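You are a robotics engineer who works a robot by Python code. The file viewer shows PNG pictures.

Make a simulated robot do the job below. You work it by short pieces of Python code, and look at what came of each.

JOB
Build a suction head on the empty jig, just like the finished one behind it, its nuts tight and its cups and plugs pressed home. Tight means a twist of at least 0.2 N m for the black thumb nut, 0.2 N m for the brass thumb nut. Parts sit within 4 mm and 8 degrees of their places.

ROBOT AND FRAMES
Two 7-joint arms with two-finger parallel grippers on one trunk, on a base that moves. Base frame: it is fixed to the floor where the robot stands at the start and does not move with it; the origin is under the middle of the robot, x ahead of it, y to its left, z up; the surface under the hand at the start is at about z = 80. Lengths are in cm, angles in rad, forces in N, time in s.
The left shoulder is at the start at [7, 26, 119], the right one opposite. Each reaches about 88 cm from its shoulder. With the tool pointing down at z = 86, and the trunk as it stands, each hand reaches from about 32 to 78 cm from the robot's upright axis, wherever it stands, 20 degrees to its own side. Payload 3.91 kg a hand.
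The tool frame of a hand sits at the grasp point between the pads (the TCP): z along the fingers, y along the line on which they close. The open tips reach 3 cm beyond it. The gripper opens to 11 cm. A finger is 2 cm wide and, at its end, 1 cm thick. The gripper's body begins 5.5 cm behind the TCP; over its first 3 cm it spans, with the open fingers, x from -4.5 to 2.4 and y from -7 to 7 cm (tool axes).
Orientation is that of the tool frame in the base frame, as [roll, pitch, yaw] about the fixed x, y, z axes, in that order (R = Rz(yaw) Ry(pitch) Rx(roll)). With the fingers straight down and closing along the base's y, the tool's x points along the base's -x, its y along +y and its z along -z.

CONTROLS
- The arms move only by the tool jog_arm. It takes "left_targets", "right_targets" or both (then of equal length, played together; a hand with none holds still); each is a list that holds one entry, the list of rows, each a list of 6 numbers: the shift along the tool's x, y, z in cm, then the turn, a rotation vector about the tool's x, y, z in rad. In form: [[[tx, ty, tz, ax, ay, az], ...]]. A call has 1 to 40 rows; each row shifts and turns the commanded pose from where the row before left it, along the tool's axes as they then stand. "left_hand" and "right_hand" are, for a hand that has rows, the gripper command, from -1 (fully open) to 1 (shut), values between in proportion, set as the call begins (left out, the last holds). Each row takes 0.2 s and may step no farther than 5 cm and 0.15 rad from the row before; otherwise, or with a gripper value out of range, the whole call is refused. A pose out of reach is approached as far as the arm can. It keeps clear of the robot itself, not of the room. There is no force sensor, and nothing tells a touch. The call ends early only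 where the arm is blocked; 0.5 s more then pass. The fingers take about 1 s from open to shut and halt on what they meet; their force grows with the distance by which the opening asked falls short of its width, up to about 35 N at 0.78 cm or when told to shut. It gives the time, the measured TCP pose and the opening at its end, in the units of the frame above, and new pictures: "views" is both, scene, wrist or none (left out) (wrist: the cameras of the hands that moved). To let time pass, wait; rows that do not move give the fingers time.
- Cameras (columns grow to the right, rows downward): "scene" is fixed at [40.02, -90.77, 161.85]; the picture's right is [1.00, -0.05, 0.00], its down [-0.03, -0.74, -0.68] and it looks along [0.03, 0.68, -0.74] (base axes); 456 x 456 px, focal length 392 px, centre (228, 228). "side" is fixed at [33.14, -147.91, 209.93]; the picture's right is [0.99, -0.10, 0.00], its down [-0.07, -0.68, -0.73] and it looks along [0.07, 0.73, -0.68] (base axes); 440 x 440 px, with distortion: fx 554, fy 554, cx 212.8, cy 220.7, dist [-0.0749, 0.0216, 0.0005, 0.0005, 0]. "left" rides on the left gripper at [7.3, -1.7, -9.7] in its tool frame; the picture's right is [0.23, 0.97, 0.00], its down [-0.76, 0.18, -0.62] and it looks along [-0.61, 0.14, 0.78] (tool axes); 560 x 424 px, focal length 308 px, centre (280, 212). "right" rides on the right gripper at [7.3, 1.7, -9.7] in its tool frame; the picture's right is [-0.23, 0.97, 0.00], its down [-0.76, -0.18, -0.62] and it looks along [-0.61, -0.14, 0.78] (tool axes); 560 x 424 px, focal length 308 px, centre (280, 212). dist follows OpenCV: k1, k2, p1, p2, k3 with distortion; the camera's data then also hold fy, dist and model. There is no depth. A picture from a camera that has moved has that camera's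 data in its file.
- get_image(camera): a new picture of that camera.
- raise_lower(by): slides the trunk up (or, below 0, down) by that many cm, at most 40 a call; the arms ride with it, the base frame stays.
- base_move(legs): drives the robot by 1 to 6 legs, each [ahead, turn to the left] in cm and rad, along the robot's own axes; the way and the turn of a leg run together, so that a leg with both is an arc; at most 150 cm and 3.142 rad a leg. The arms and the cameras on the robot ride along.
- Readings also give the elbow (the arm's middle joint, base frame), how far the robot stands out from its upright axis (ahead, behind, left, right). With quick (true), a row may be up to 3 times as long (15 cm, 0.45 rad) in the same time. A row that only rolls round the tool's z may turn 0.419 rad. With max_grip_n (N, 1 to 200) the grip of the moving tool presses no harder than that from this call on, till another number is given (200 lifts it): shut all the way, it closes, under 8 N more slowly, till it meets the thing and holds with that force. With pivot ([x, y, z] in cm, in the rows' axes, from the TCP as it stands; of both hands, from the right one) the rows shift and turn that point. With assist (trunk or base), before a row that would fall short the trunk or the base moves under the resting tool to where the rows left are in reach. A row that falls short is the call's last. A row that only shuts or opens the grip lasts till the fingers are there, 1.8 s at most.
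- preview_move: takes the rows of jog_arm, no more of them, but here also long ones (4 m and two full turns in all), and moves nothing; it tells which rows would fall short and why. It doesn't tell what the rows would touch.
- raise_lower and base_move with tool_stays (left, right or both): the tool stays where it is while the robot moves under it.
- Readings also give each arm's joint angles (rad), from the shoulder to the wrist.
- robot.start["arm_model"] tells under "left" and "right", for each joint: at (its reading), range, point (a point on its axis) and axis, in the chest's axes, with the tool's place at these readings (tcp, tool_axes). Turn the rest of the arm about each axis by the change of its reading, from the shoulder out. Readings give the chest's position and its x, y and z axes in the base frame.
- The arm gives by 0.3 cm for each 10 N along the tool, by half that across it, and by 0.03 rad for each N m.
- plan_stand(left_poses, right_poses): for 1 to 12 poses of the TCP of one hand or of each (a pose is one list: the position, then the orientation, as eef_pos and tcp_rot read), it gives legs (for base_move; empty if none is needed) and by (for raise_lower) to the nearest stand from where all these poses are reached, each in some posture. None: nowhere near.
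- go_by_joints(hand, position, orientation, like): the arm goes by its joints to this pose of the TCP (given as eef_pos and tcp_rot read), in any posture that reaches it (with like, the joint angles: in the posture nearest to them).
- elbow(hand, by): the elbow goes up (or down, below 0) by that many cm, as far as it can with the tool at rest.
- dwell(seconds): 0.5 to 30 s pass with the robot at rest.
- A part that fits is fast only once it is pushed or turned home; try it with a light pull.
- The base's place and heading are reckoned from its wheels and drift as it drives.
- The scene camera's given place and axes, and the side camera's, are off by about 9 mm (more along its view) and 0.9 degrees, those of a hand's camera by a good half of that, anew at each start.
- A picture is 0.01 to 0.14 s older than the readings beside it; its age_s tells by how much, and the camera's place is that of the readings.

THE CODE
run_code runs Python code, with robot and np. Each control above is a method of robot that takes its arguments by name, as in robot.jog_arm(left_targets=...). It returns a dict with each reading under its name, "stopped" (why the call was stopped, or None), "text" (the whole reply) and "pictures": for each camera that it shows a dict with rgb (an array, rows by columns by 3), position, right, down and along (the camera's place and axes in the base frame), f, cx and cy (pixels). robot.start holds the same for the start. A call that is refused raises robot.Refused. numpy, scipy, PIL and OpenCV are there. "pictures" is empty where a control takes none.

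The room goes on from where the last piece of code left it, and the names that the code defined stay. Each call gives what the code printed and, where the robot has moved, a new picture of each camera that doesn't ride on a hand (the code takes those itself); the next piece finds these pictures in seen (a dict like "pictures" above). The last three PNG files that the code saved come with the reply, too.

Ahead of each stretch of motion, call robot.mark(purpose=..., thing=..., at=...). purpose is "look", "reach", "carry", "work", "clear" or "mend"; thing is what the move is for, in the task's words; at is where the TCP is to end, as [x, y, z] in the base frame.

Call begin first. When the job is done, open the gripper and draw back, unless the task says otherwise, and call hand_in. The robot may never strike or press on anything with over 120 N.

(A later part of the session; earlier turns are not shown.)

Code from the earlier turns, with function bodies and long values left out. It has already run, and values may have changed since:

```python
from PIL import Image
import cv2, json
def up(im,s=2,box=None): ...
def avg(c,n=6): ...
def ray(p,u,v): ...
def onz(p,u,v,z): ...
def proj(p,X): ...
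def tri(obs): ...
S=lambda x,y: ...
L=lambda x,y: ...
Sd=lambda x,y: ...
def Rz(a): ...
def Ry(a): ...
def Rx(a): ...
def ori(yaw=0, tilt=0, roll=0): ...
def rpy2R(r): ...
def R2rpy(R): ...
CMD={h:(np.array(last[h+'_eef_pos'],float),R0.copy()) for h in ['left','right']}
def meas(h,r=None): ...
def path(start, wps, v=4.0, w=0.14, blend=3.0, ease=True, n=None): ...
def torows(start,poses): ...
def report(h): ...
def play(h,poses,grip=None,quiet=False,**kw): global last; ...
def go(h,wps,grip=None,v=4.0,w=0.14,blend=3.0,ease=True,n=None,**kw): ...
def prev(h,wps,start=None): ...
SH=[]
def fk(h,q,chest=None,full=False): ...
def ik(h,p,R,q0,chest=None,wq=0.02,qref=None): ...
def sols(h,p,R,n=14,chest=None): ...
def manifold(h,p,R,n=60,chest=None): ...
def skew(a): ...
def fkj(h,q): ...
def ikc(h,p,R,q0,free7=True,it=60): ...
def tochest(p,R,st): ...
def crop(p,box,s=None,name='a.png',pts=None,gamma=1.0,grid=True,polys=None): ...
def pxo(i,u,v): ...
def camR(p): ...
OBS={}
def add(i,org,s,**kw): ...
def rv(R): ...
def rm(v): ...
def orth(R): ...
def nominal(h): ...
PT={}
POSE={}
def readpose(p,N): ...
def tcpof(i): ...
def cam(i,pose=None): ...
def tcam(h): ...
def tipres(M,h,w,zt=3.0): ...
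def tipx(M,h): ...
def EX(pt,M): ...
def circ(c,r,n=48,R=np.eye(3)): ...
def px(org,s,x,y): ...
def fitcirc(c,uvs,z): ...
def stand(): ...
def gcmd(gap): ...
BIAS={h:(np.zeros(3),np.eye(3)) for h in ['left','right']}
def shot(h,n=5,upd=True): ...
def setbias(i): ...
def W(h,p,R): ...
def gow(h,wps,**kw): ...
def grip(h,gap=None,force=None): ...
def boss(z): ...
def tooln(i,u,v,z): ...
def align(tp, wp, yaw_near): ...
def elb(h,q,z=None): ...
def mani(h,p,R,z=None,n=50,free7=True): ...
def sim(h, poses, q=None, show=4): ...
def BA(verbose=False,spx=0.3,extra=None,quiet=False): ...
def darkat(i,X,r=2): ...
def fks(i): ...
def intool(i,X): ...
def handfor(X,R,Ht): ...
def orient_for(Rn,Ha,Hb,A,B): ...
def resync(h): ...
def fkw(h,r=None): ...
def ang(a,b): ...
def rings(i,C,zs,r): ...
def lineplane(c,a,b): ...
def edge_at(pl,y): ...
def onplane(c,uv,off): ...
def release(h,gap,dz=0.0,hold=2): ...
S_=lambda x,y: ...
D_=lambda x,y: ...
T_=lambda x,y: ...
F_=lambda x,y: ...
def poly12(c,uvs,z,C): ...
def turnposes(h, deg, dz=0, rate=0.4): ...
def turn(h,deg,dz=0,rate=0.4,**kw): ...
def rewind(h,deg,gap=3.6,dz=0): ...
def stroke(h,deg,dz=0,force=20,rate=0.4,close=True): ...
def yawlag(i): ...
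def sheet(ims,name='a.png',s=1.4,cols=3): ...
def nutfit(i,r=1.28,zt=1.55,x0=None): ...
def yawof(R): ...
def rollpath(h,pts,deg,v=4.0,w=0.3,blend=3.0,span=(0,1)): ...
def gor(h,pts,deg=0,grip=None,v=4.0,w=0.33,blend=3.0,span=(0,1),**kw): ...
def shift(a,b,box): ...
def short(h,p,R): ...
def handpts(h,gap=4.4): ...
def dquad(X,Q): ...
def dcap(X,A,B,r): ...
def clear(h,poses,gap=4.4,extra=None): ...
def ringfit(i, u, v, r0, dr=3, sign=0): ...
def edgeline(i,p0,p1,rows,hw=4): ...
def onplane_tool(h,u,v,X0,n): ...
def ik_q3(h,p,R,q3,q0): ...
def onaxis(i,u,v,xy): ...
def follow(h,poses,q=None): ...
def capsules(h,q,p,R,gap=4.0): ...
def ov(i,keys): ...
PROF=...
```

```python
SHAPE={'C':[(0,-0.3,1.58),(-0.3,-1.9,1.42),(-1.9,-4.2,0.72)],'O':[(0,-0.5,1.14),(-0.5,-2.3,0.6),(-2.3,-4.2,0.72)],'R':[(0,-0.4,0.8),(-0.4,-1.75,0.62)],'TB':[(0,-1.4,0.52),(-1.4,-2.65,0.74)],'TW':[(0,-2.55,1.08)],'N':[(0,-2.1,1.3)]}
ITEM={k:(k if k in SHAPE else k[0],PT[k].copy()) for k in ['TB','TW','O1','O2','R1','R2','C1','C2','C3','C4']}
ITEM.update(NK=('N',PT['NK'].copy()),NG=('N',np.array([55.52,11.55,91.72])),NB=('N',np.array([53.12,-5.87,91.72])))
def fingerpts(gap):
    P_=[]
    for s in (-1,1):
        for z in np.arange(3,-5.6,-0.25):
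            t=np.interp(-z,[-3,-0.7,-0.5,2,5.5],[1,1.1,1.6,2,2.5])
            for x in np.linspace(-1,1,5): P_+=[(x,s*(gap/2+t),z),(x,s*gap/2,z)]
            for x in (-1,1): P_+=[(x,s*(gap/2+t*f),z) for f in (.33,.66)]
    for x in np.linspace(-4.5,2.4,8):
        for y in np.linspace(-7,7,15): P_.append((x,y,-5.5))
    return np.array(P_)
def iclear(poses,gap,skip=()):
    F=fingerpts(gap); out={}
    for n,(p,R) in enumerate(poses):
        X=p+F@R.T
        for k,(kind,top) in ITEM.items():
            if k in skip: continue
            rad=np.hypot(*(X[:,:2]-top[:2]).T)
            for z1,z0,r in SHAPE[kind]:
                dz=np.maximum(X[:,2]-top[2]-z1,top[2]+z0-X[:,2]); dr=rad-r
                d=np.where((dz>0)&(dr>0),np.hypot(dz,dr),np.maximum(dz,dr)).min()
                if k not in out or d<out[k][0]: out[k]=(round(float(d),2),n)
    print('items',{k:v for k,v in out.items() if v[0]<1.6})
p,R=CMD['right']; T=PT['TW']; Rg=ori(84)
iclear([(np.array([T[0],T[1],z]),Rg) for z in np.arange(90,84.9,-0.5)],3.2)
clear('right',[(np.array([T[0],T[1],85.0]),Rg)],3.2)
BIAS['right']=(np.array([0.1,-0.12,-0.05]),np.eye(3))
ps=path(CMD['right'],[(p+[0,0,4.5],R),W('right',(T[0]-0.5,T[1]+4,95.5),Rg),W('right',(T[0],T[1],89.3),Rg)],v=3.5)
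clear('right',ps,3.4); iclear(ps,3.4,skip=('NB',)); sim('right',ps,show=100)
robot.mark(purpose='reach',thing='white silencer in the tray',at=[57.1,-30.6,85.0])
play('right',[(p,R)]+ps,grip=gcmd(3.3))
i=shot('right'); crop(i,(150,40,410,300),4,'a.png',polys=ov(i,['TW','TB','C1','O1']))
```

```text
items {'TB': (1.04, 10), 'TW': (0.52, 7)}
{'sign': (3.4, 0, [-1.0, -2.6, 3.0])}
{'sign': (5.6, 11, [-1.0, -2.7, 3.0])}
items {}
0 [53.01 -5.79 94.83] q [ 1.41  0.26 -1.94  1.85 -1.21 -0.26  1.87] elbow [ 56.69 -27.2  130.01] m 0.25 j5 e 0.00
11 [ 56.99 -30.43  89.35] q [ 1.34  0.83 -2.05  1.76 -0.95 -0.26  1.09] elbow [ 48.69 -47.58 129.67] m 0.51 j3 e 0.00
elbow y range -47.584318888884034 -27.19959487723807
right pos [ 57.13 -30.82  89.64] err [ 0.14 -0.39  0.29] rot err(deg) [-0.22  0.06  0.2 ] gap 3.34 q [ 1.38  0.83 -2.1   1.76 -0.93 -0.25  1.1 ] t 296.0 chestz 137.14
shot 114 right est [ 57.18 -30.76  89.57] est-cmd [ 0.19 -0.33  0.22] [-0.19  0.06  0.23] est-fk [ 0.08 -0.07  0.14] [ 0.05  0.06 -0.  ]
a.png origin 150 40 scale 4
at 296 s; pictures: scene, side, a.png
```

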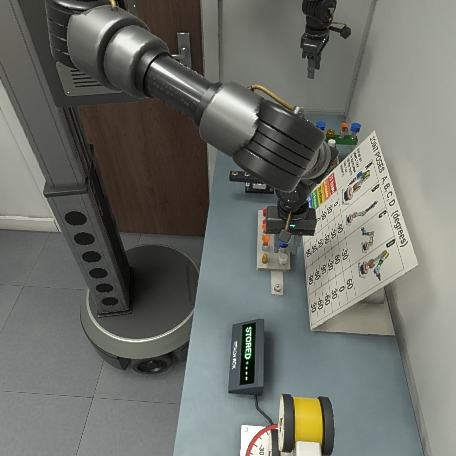

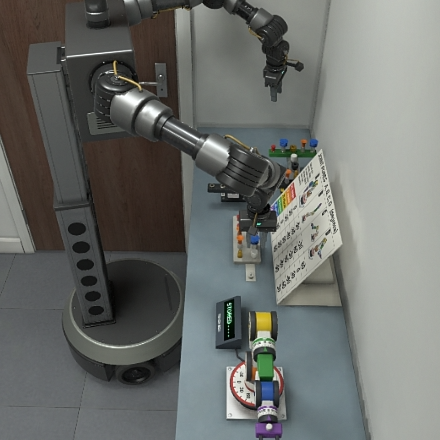

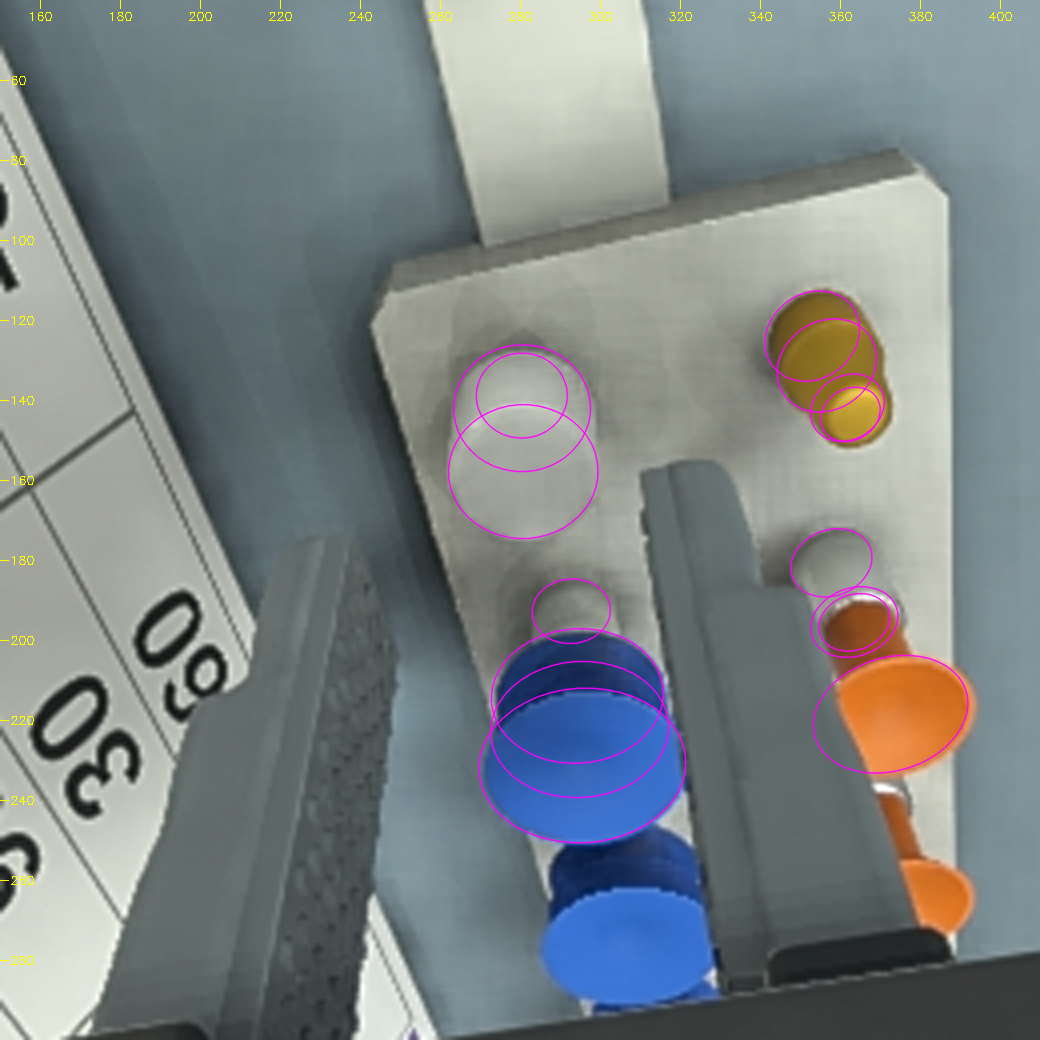

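```python
add(114,(150,40),4,TB=(854,413),C1=(583,767),C2=(630,946))
BA(['TW','TB','C1'],quiet=True); setbias(114)
T=PT['TW']
gow('right',[((T[0],T[1],85.0),Rg)],v=1.5)
grip('right',force=25)
i=shot('right'); crop(i,(220,120,340,240),8,'a.png',polys=ov(i,['TW']))
```

```text
rms px 0.17
 big 101 KP2 [-0.07  0.98]
 big 102 KP2 [0.   1.05]
TW [ 57.09 -30.55  83.76] +- [0.03 0.02 0.04]
TB [ 52.55 -30.03  83.91] +- [0.02 0.02 0.04]
C1 [ 57.58 -26.36  85.4 ] +- [0.02 0.02 0.03]
right pos [ 56.95 -30.42  84.96] err [ 0.08 -0.19  0.18] rot err(deg) [-0.42  0.12  0.44] gap 3.34 q [ 1.27  0.78 -2.1   1.64 -0.84 -0.26  1.04] t 297.4 chestz 137.14
right pos [ 56.98 -30.39  84.93] err [ 0.11 -0.16  0.15] rot err(deg) [-0.32 -0.08 -0.08] gap 2.06 q [ 1.27  0.78 -2.1   1.65 -0.84 -0.27  1.05] t 298.8 chestz 137.14
shot 115 right est [ 57.04 -30.41  84.93] est-cmd [ 0.16 -0.17  0.15] [-0.35 -0.11 -0.07] est-fk [ 0.05 -0.1   0.03] [ 0.01 -0.05 -0.03]
a.png origin 220 120 scale 8
at 299 s; pictures: scene, side, a.png
```

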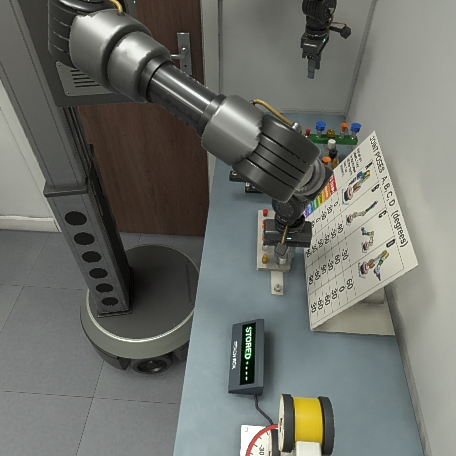

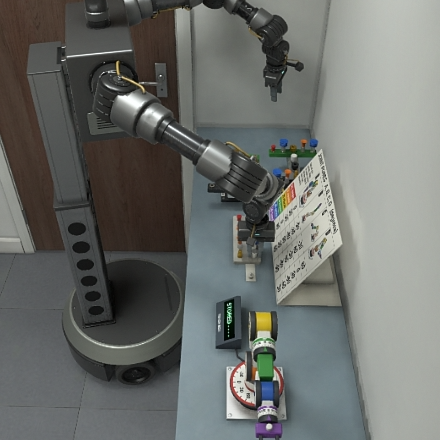

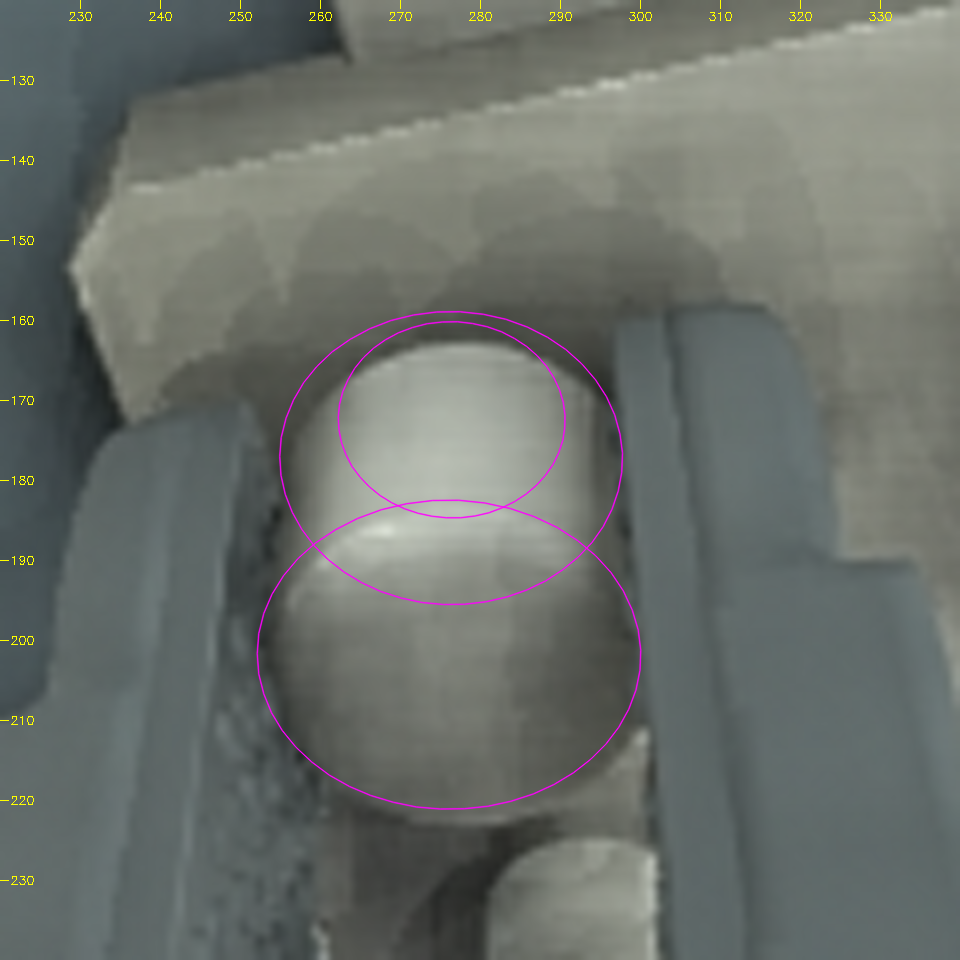

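```python
HW=intool(115,PT['TW']); print(HW)
p,R=CMD['right']; Q1=PT['Q1']; Rp=ori(82.4)
BIAS['right']=(np.array([0.15,-0.1,0.0]),np.eye(3))
ps=path(CMD['right'],[(p+[0,0,2.2],R)],v=1.2,ease=False)
ps=[(p+[0,0,0.5],R),(p+[0,0,1.5],R),(p+[0,0,3.2],R)]
ps+=path(ps[-1],[(p+[0,0.5,9],R),W('right',(55.5,-14,100),Rp),W('right',(Q1[0],Q1[1],100),Rp),W('right',(Q1[0],Q1[1],94.7),Rp)],v=3.6)
ex=np.array([[0,0,5.2,0.5]]); clear('right',ps,2.1,ex); iclear(ps[3:],2.1,skip=('TW',)); sim('right',ps,show=100)
robot.mark(purpose='carry',thing='white silencer to the beam port',at=[55.0,7.4,92.3])
play('right',ps)
i=shot('right'); c=cam(i)
crop(i,(150,20,410,280),4,'a.png',pts=[proj(c,PT[k]) for k in ('Q1','NK','GP2','GP3','J2','J4')])
crop(i,(220,110,340,230),8,'b.png')
s_=shot('scene'); crop(s_,(220,100,310,200),10,'c.png')
```

```text
[ 0.14 -0.07  1.18]
{'sign': (4.2, 0, [-2.4, -7.0, -5.5])}
items {}
0 [ 56.87 -30.23  85.28] q [ 1.28  0.79 -2.09  1.66 -0.85 -0.27  1.05] elbow [ 49.04 -46.25 127.33] m 0.47 j3 e 0.00
18 [54.83  7.52 94.7 ] q [ 1.42 -0.09 -1.95  1.45 -1.19 -0.11  1.79] elbow [ 55.37 -14.06 130.31] m 0.28 j5 e 0.00
elbow y range -47.802422663114065 -14.06372903854253
right pos [54.8   7.47 94.73] err [-0.03 -0.05  0.03] rot err(deg) [-0.26 -0.23  0.25] gap 2.06 q [ 1.44 -0.11 -2.    1.45 -1.15 -0.08  1.81] t 303.1 chestz 137.36
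shot 116 right est [54.86  7.53 94.74] est-cmd [0.02 0.02 0.04] [-0.24 -0.25  0.24] est-fk [ 0.06  0.04 -0.05] [-0.03 -0.03 -0.07]
a.png origin 150 20 scale 4
b.png origin 220 110 scale 8
shot 117 scene
c.png origin 220 100 scale 10
at 303 s; pictures: scene, side, a.png, b.png, c.png
```

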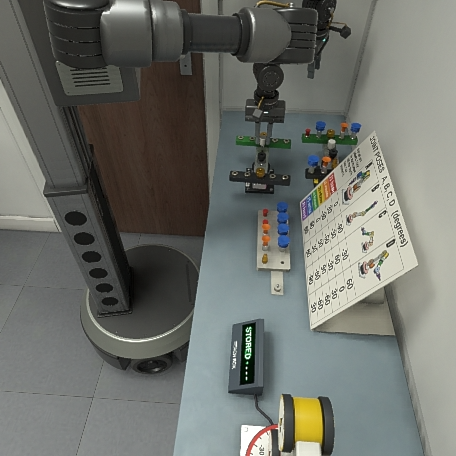

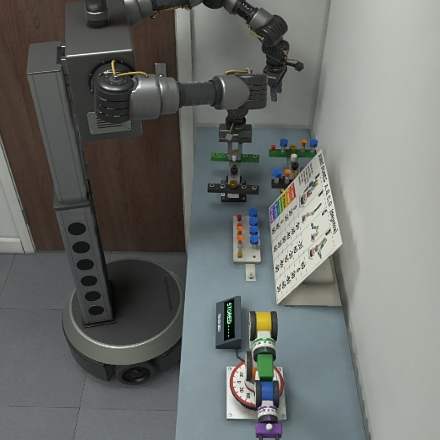

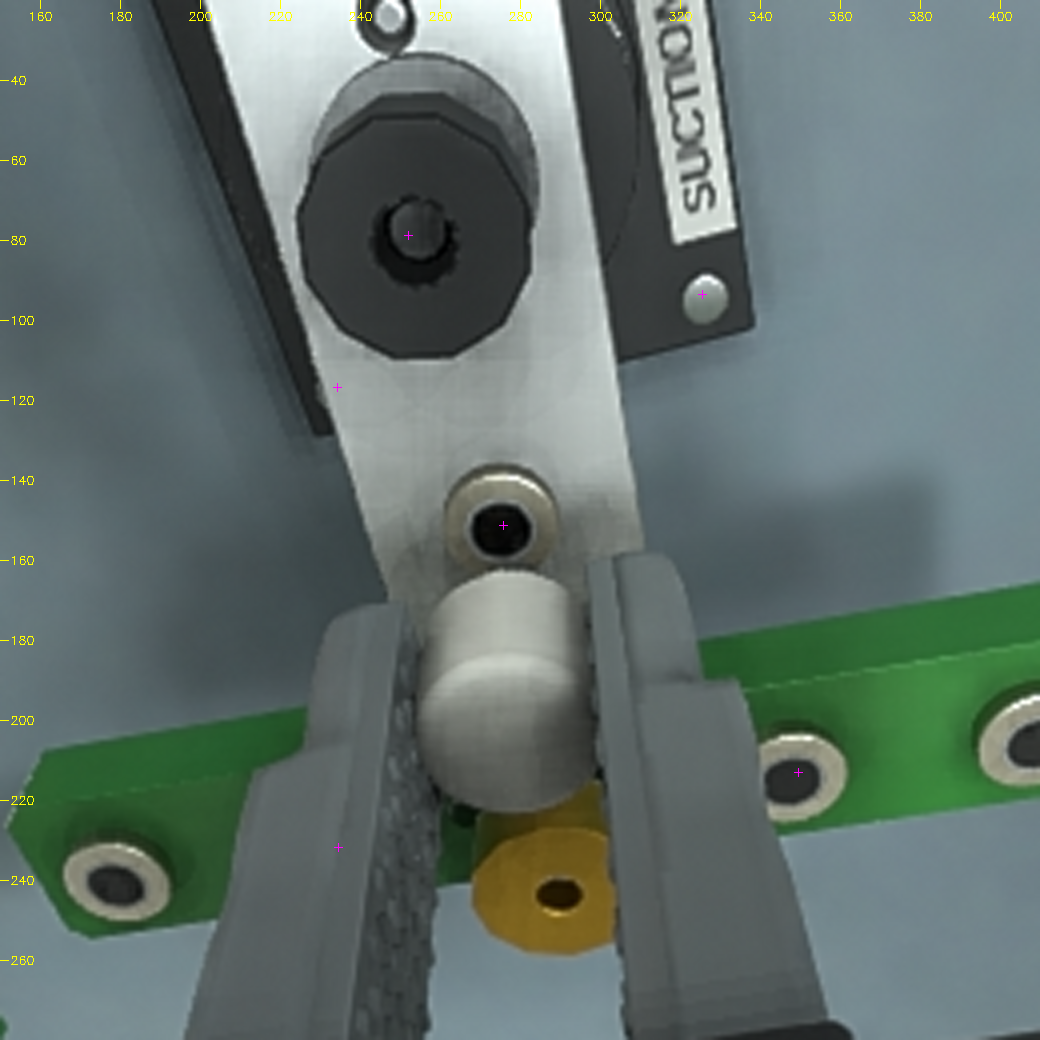

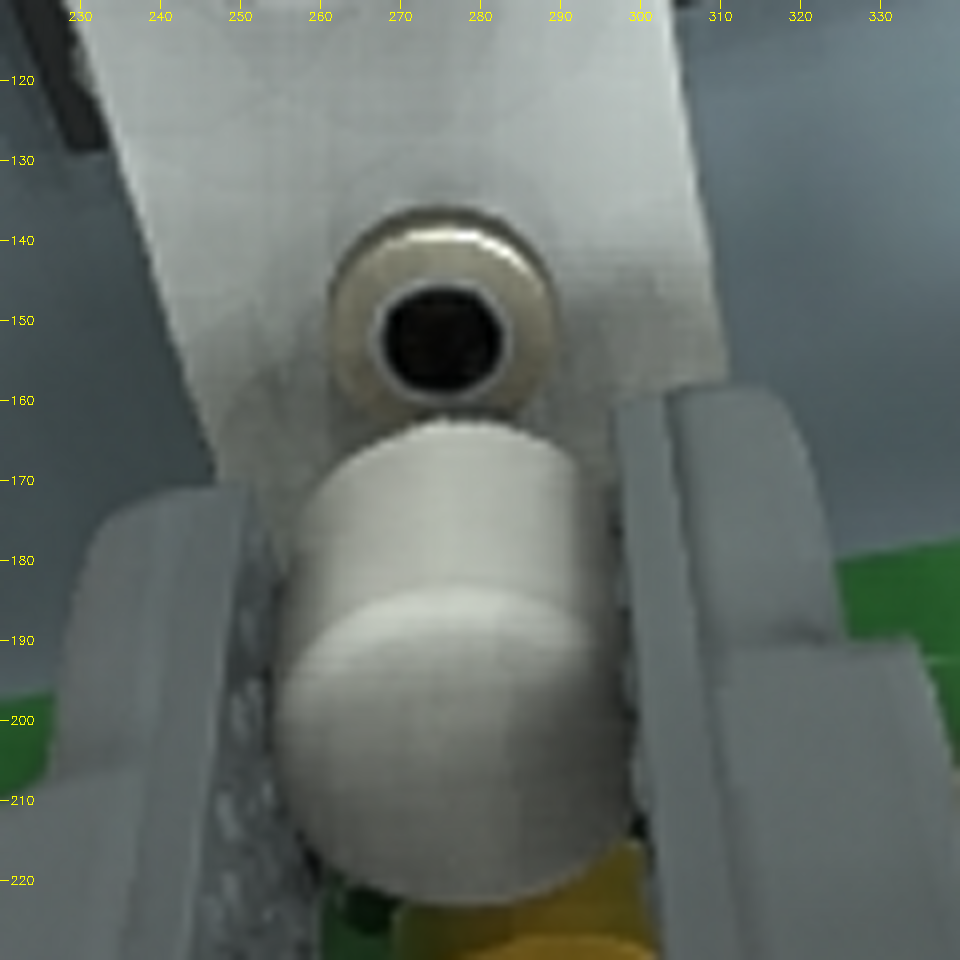

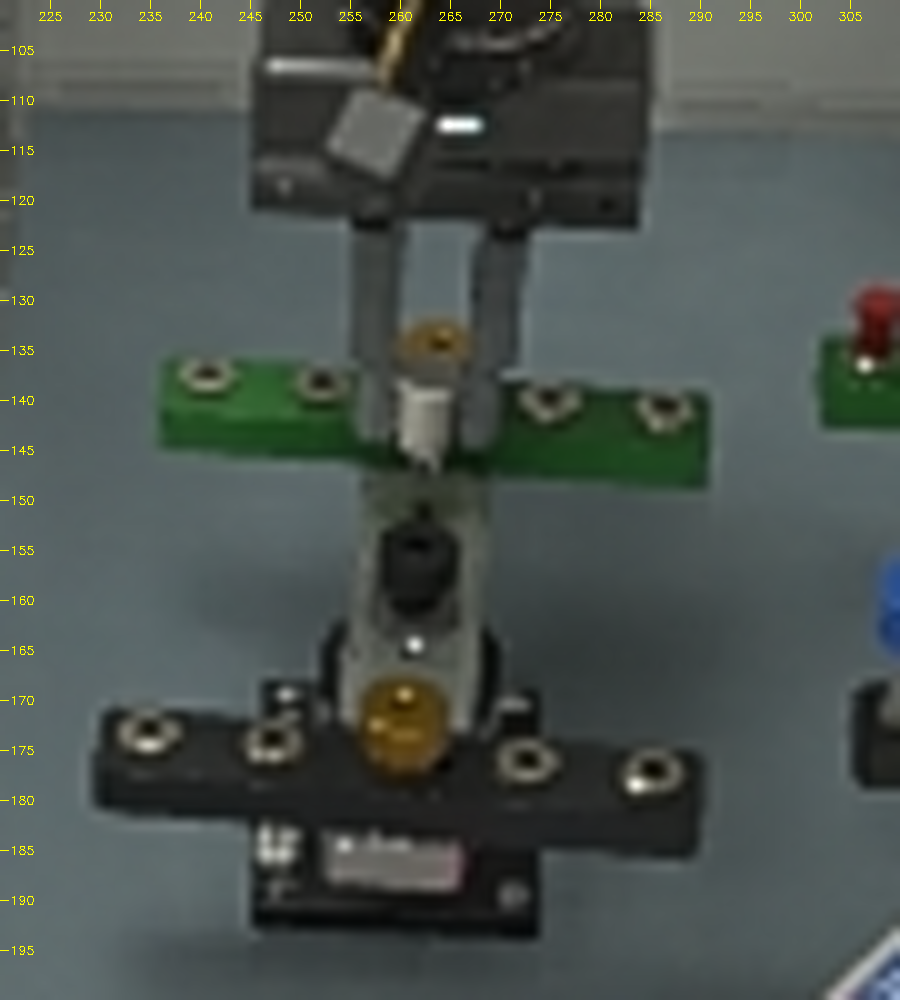

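```python
add(116,(150,20),4,J2=(705,299))
BA(quiet=True)
tc=tcam('right'); P=lambda l,o=(220,110),s=8:[px(o,s,*a) for a in l]
top=fitcirc(tc,P([(455,587),(340,622),(276,740),(340,860),(455,905),(570,865),(634,745),(570,620)]),1.18); print('top',top)
bot=fitcirc(tc,P([(455,421),(370,445),(540,440),(320,490)]),3.35); print('bot',bot)
c=cam(116); t,Rr=tcpof(116); print(t)
hole=fitcirc(c,P([(443,286),(382,340),(443,394),(503,338)]),88.5); print('hole',hole)
print('rim',fitcirc(c,P([(443,277),(369,342),(443,406),(515,338)]),88.5))
print('GP4',onz(c,*px((150,20),4,117,886),90.05),'NG',onz(c,*px((150,20),4,559,893),91.7),'NK',onz(c,*px((150,20),4,416,240),90.59))
```

```text
rms px 0.17
 big 101 KP2 [-0.07  0.98]
 big 102 KP2 [0.   1.04]
top (array([ 0.06, -0.04,  1.18]), np.float64(1.049089258554514), np.float64(0.06802383060395711))
bot (array([-0.09, -0.06,  3.35]), np.float64(1.005331594795206), np.float64(0.002990125540022648))
[54.88  7.45 94.72]
hole (array([55.06,  7.4 , 88.5 ]), np.float64(0.43128711054996666), np.float64(0.0034542360714477915))
rim (array([55.07,  7.41, 88.5 ]), np.float64(0.5183114535571264), np.float64(0.006930075764698396))
GP4 [62.84 10.42 90.05] NG [55.72 11.54 91.7 ] NK [54.29  2.86 90.59]
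at 303 s; pictures: none, as the robot has not moved
```

```python
setbias(116); HT=np.array([0.06,-0.04,4.9]); Hh=np.array([55.06,7.40,88.5])
print(t+Rr@HT)
def at(Hh,R,HT,z):
    X=handfor([Hh[0],Hh[1],0],R,HT); X[2]=z; return (X,R)
robot.mark(purpose='carry',thing='white silencer into the beam port',at=[55.0,7.4,92.3])
gow('right',[at(Hh,Rp,HT,94.1),at(Hh,Rp,HT,92.75)],v=0.3,blend=0.15)
i=shot('right'); crop(i,(150,20,410,280),4,'a.png')
```

```text
[54.93  7.36 89.82]
right pos [55.06  7.45 92.76] err [ 0.08 -0.08  0.03] rot err(deg) [-0.3  -0.16  0.15] gap 2.06 q [ 1.4  -0.11 -2.02  1.4  -1.12 -0.09  1.77] t 305.1 chestz 137.36
shot 118 right est [55.11  7.46 92.81] est-cmd [ 0.12 -0.07  0.07] [-0.28 -0.17  0.2 ] est-fk [ 0.17  0.01 -0.02] [-0.01 -0.06  0.04]
a.png origin 150 20 scale 4
at 305 s; pictures: scene, side, a.png
```

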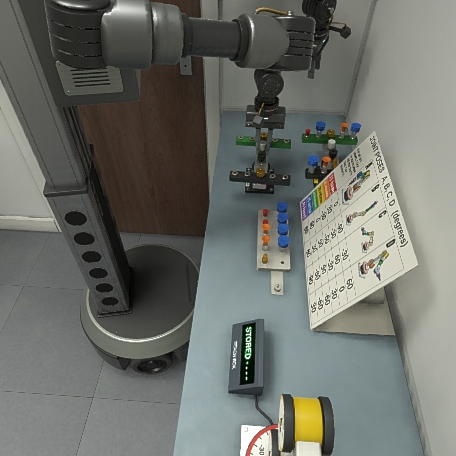

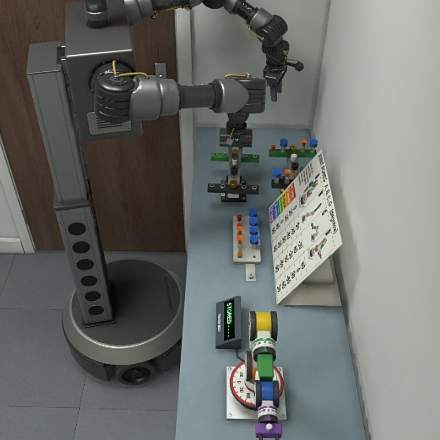

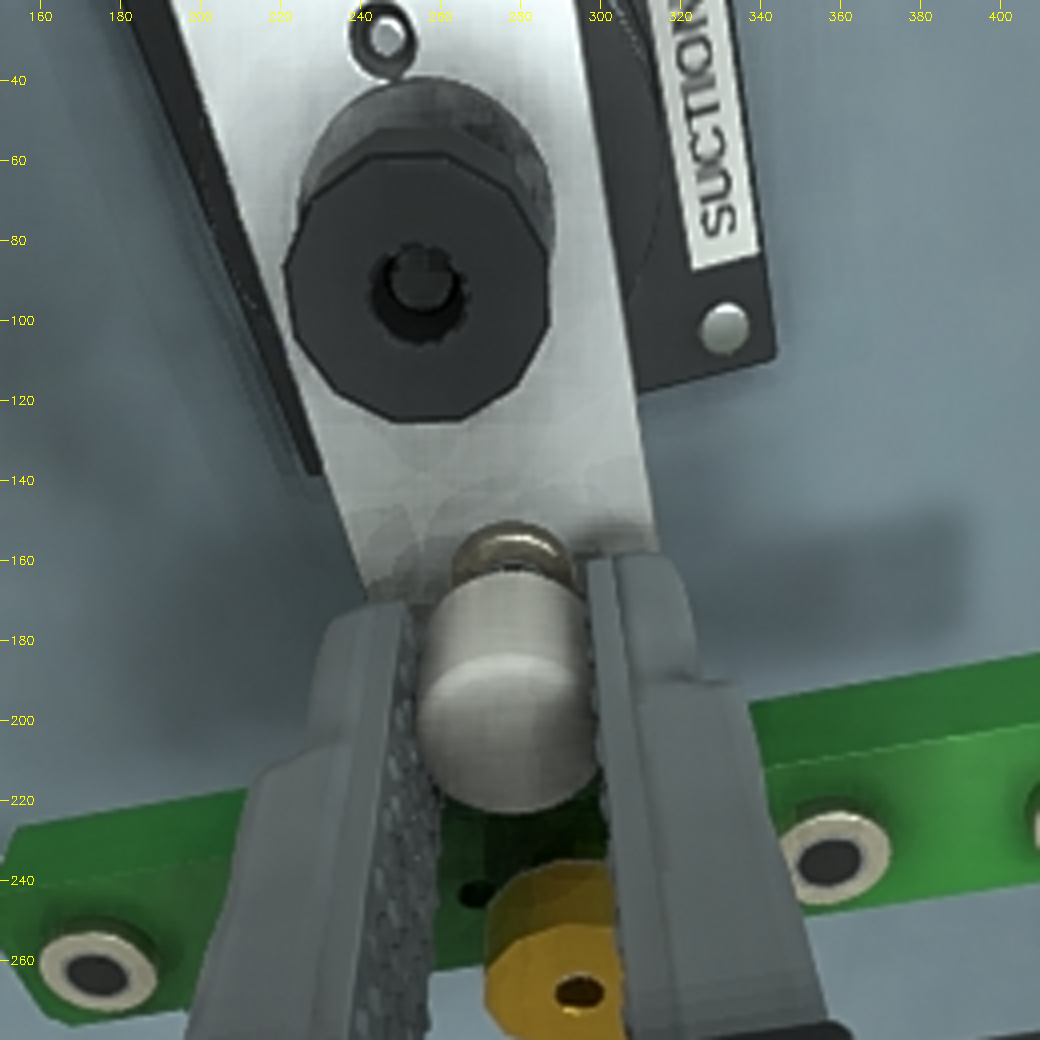

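```python
robot.mark(purpose='work',thing='press the white silencer home',at=[55.0,7.4,91.9])
for n,z in enumerate((92.1,91.6)):
    gow('right',[at(Hh,Rp,HT,z)],v=0.25)
    i=shot('right'); crop(i,(150,20,410,280),4,'a%d.png'%n)
    if tcpof(i)[0][2]-z>0.6: break
```

```text
right pos [54.98  7.42 92.25] err [-0.   -0.11  0.17] rot err(deg) [-0.4  -0.45  0.09] gap 2.06 q [ 1.39 -0.12 -2.02  1.39 -1.12 -0.1   1.77] t 306.4 chestz 137.35
shot 119 right est [55.04  7.39 92.16] est-cmd [ 0.05 -0.14  0.08] [-0.37 -0.43  0.16] est-fk [ 0.15 -0.    0.01] [ 0.13 -0.05 -0.02]
a0.png origin 150 20 scale 4
right pos [54.98  7.44 92.23] err [-0.   -0.09  0.65] rot err(deg) [-0.4  -0.45  0.09] gap 2.06 q [ 1.39 -0.12 -2.02  1.38 -1.12 -0.1   1.76] t 307.3 chestz 137.23
shot 120 right est [55.04  7.41 92.15] est-cmd [ 0.05 -0.12  0.56] [-0.39 -0.42  0.15] est-fk [ 0.03 -0.04  0.19] [ 0.15 -0.04 -0.07]
a1.png origin 150 20 scale 4
at 307 s; pictures: scene, side, a0.png, a1.png
```

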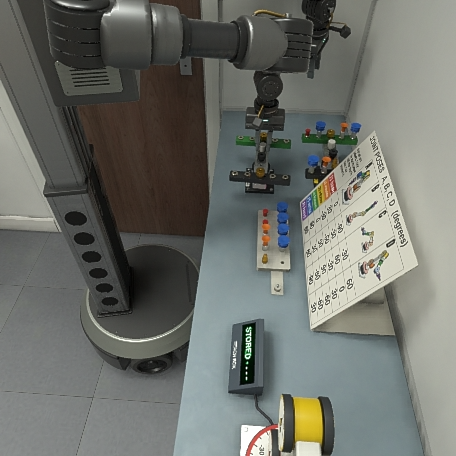

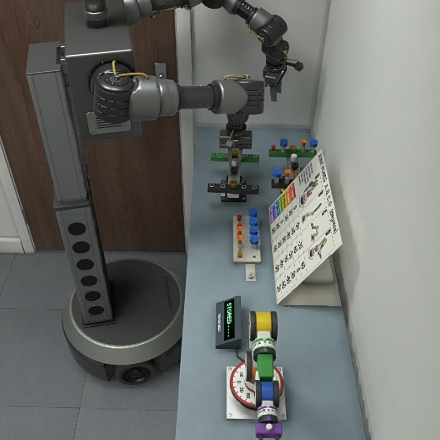

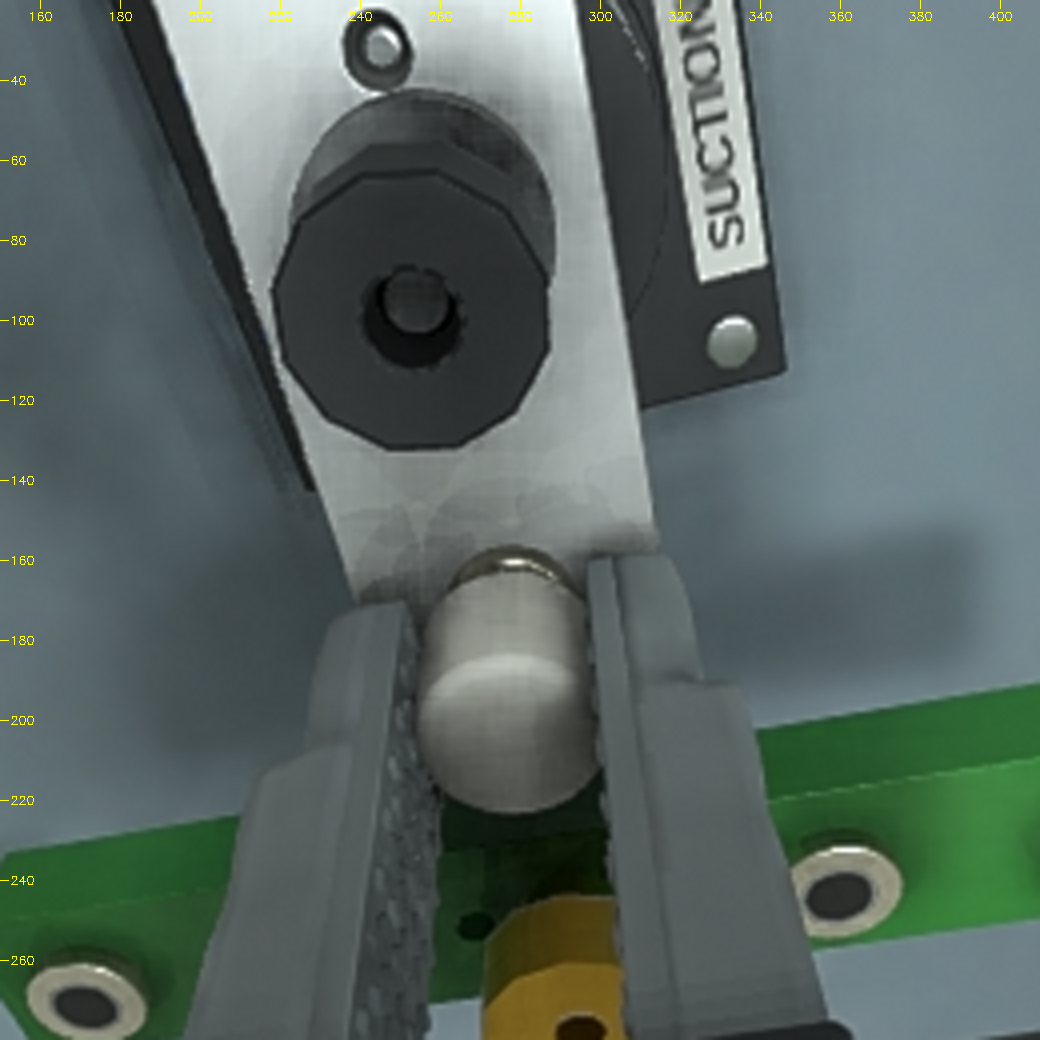

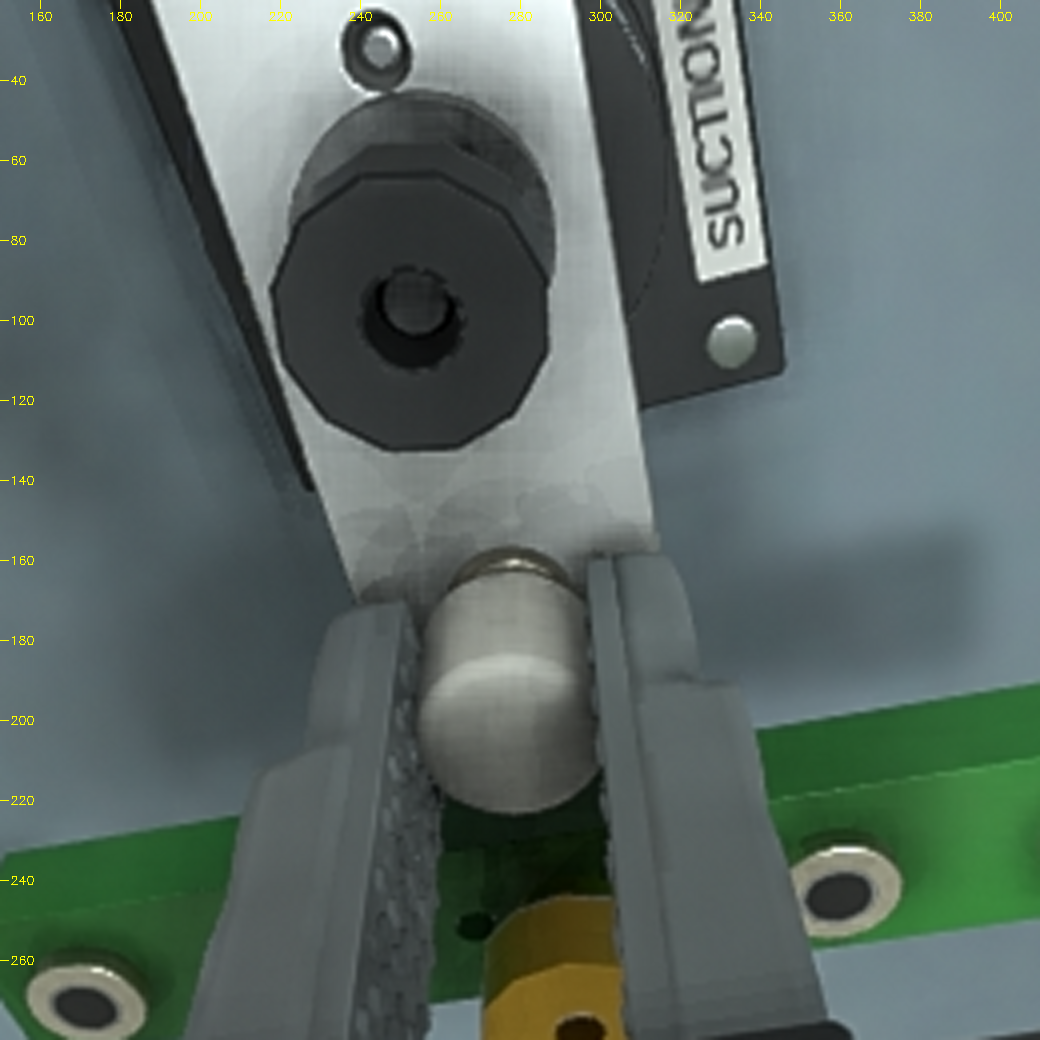

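```python
print(PT['SK'],PT['S1'],PT['S2'])
db=np.array([np.cos(np.radians(84)),np.sin(np.radians(84)),0])
Xs=PT['SK']+4.6*db+[0,0,0.3]
ims=[];
for i,p in enumerate(SH):
    if p['cam'] in('left','right') and 'tcp' in p:
        c=cam(i); d=(Xs-c['position'])@c['along']; U=proj(c,Xs)
        if d>0 and 10<U[0]<550 and 10<U[1]<(265+ (U[0]-280)*(0.12 if p['cam']=='left' else -0.12)+30):
            print(i,p['cam'],np.round(c['position'],0),round(d),U.round(0))
            w=308*5/d
            im=crop(i,(U[0]-w,U[1]-w,U[0]+w,U[1]+w),4,None,grid=False); im=cv2.resize(im,(240,240)); cv2.putText(im,str(i),(5,20),0,0.7,(255,255,0),2); ims.append(im)
while len(ims)%5: ims.append(np.zeros_like(ims[0]))
Image.fromarray(np.vstack([np.hstack(ims[k:k+5]) for k in range(0,len(ims),5)])).save('a.png')
```

```text
[76.01  3.57 90.68] [71.93 -0.62 81.  ] [72.9   8.53 81.  ]
4 left [ 34.   4. 135.] 61 [227. 236.]
6 left [ 47.   2. 108.] 34 [240. 263.]
34 right [ 51.  -5. 106.] 24 [ 36. 300.]
40 right [ 52.  -6. 107.] 25 [ 52. 303.]
at 307 s; pictures: a.png
```

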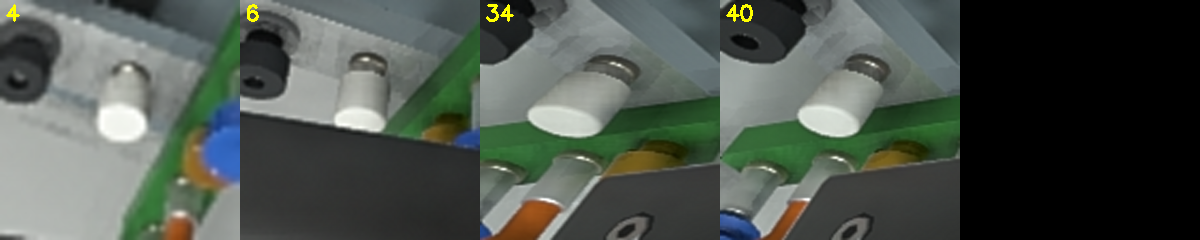

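```python
crop(34,(0,250,110,380),8,'a.png'); crop(40,(0,255,110,385),8,'b.png'); crop(6,(205,220,285,300),12,'c.png')
print(34 in POSE,40 in POSE,6 in POSE)
```

```text
a.png origin 0 250 scale 8
b.png origin 0 255 scale 8
c.png origin 205 220 scale 12
True True True
at 307 s; pictures: a.png, b.png, c.png
```

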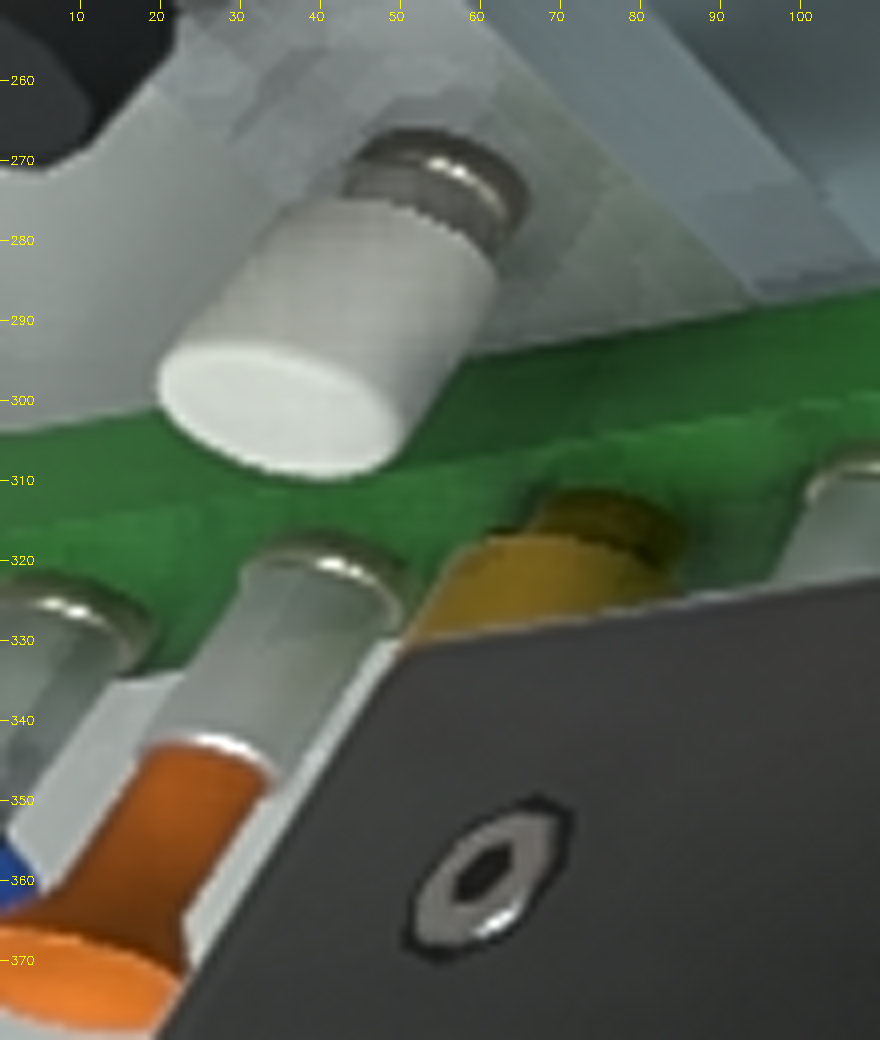

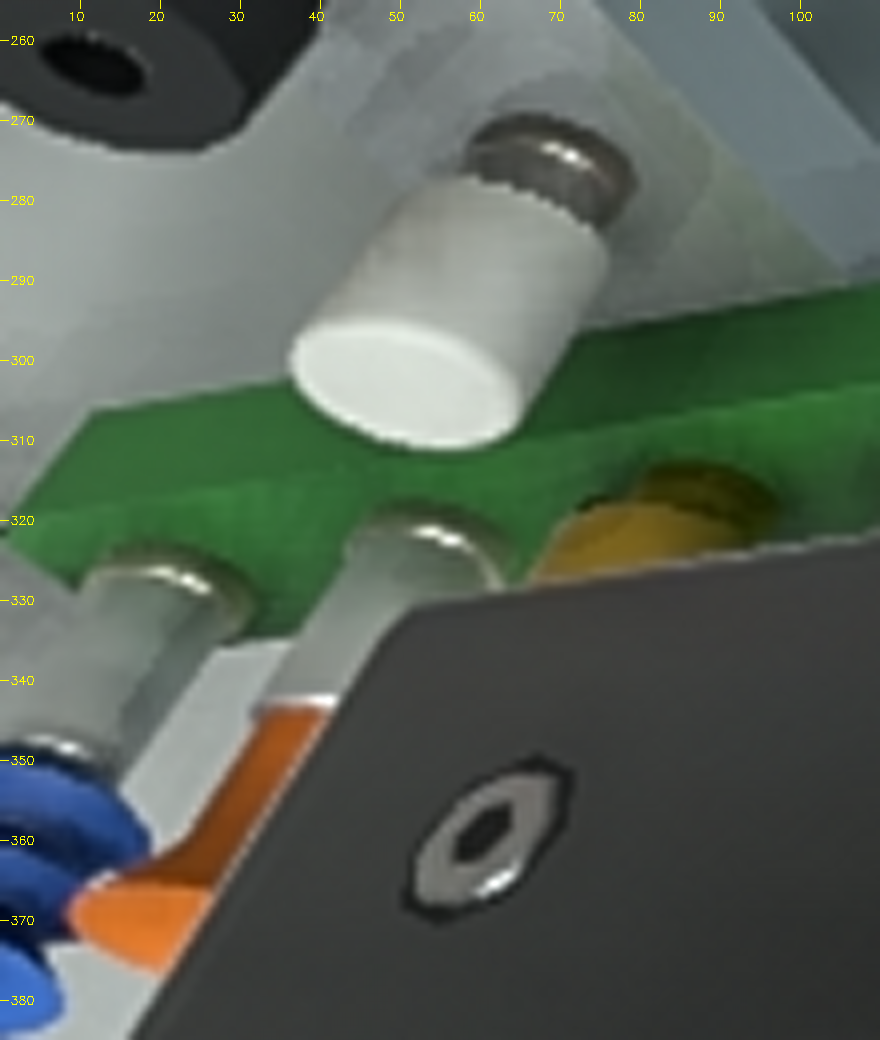

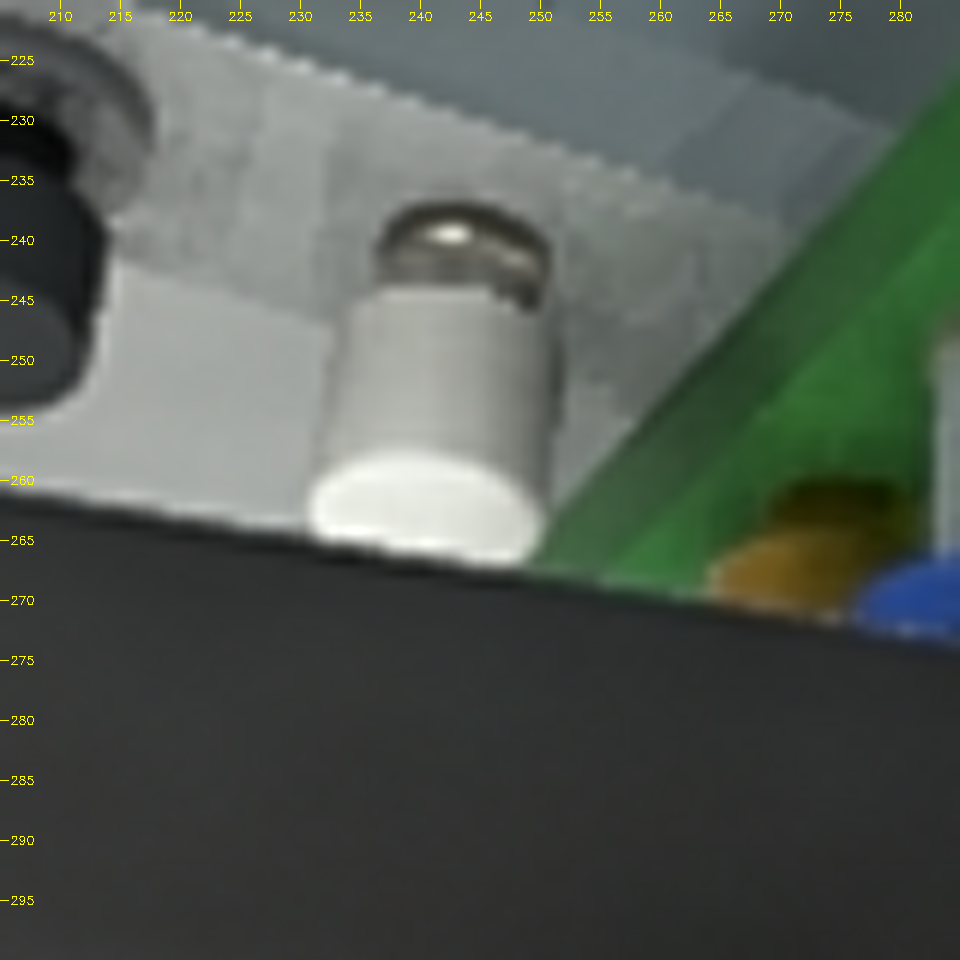

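```python
c=cam(116); print('my ring base',fitcirc(c,P([(443,207),(370,235),(515,232),(335,290),(552,290)]),88.1))
add(34,(0,250),8,STW=(280,410)); add(40,(0,255),8,STW=(407,385)); add(6,(205,220),12,STW=(424,515))
BA(['STW'],quiet=True)
for i,o,s,l in ((34,(0,250),8,[(420,128),(370,140),(480,146),(527,200),(515,170)]),(40,(0,255),8,[(530,112),(485,125),(590,130),(637,185),(622,155)])):
    X=PT['STW']; c=cam(i)
    crop(i,(0,o[1],110,o[1]+80),10,'a%d.png'%i,polys=[proj(c,circ([X[0],X[1],z],r)) for z,r in ((X[2],1.05),(88.1,0.88),(88.5,0.75))])
```

```text
my ring base (array([55.05,  7.37, 88.1 ]), np.float64(0.8038949995053455), np.float64(0.009016652096769606))
rms px 0.17
 big 101 KP2 [-0.07  0.99]
 big 102 KP2 [0.   1.05]
STW [76.56  8.16 91.  ] +- [0.14 0.06 0.09]
a34.png origin 0 250 scale 10
a40.png origin 0 255 scale 10
at 307 s; pictures: a34.png, a40.png
```

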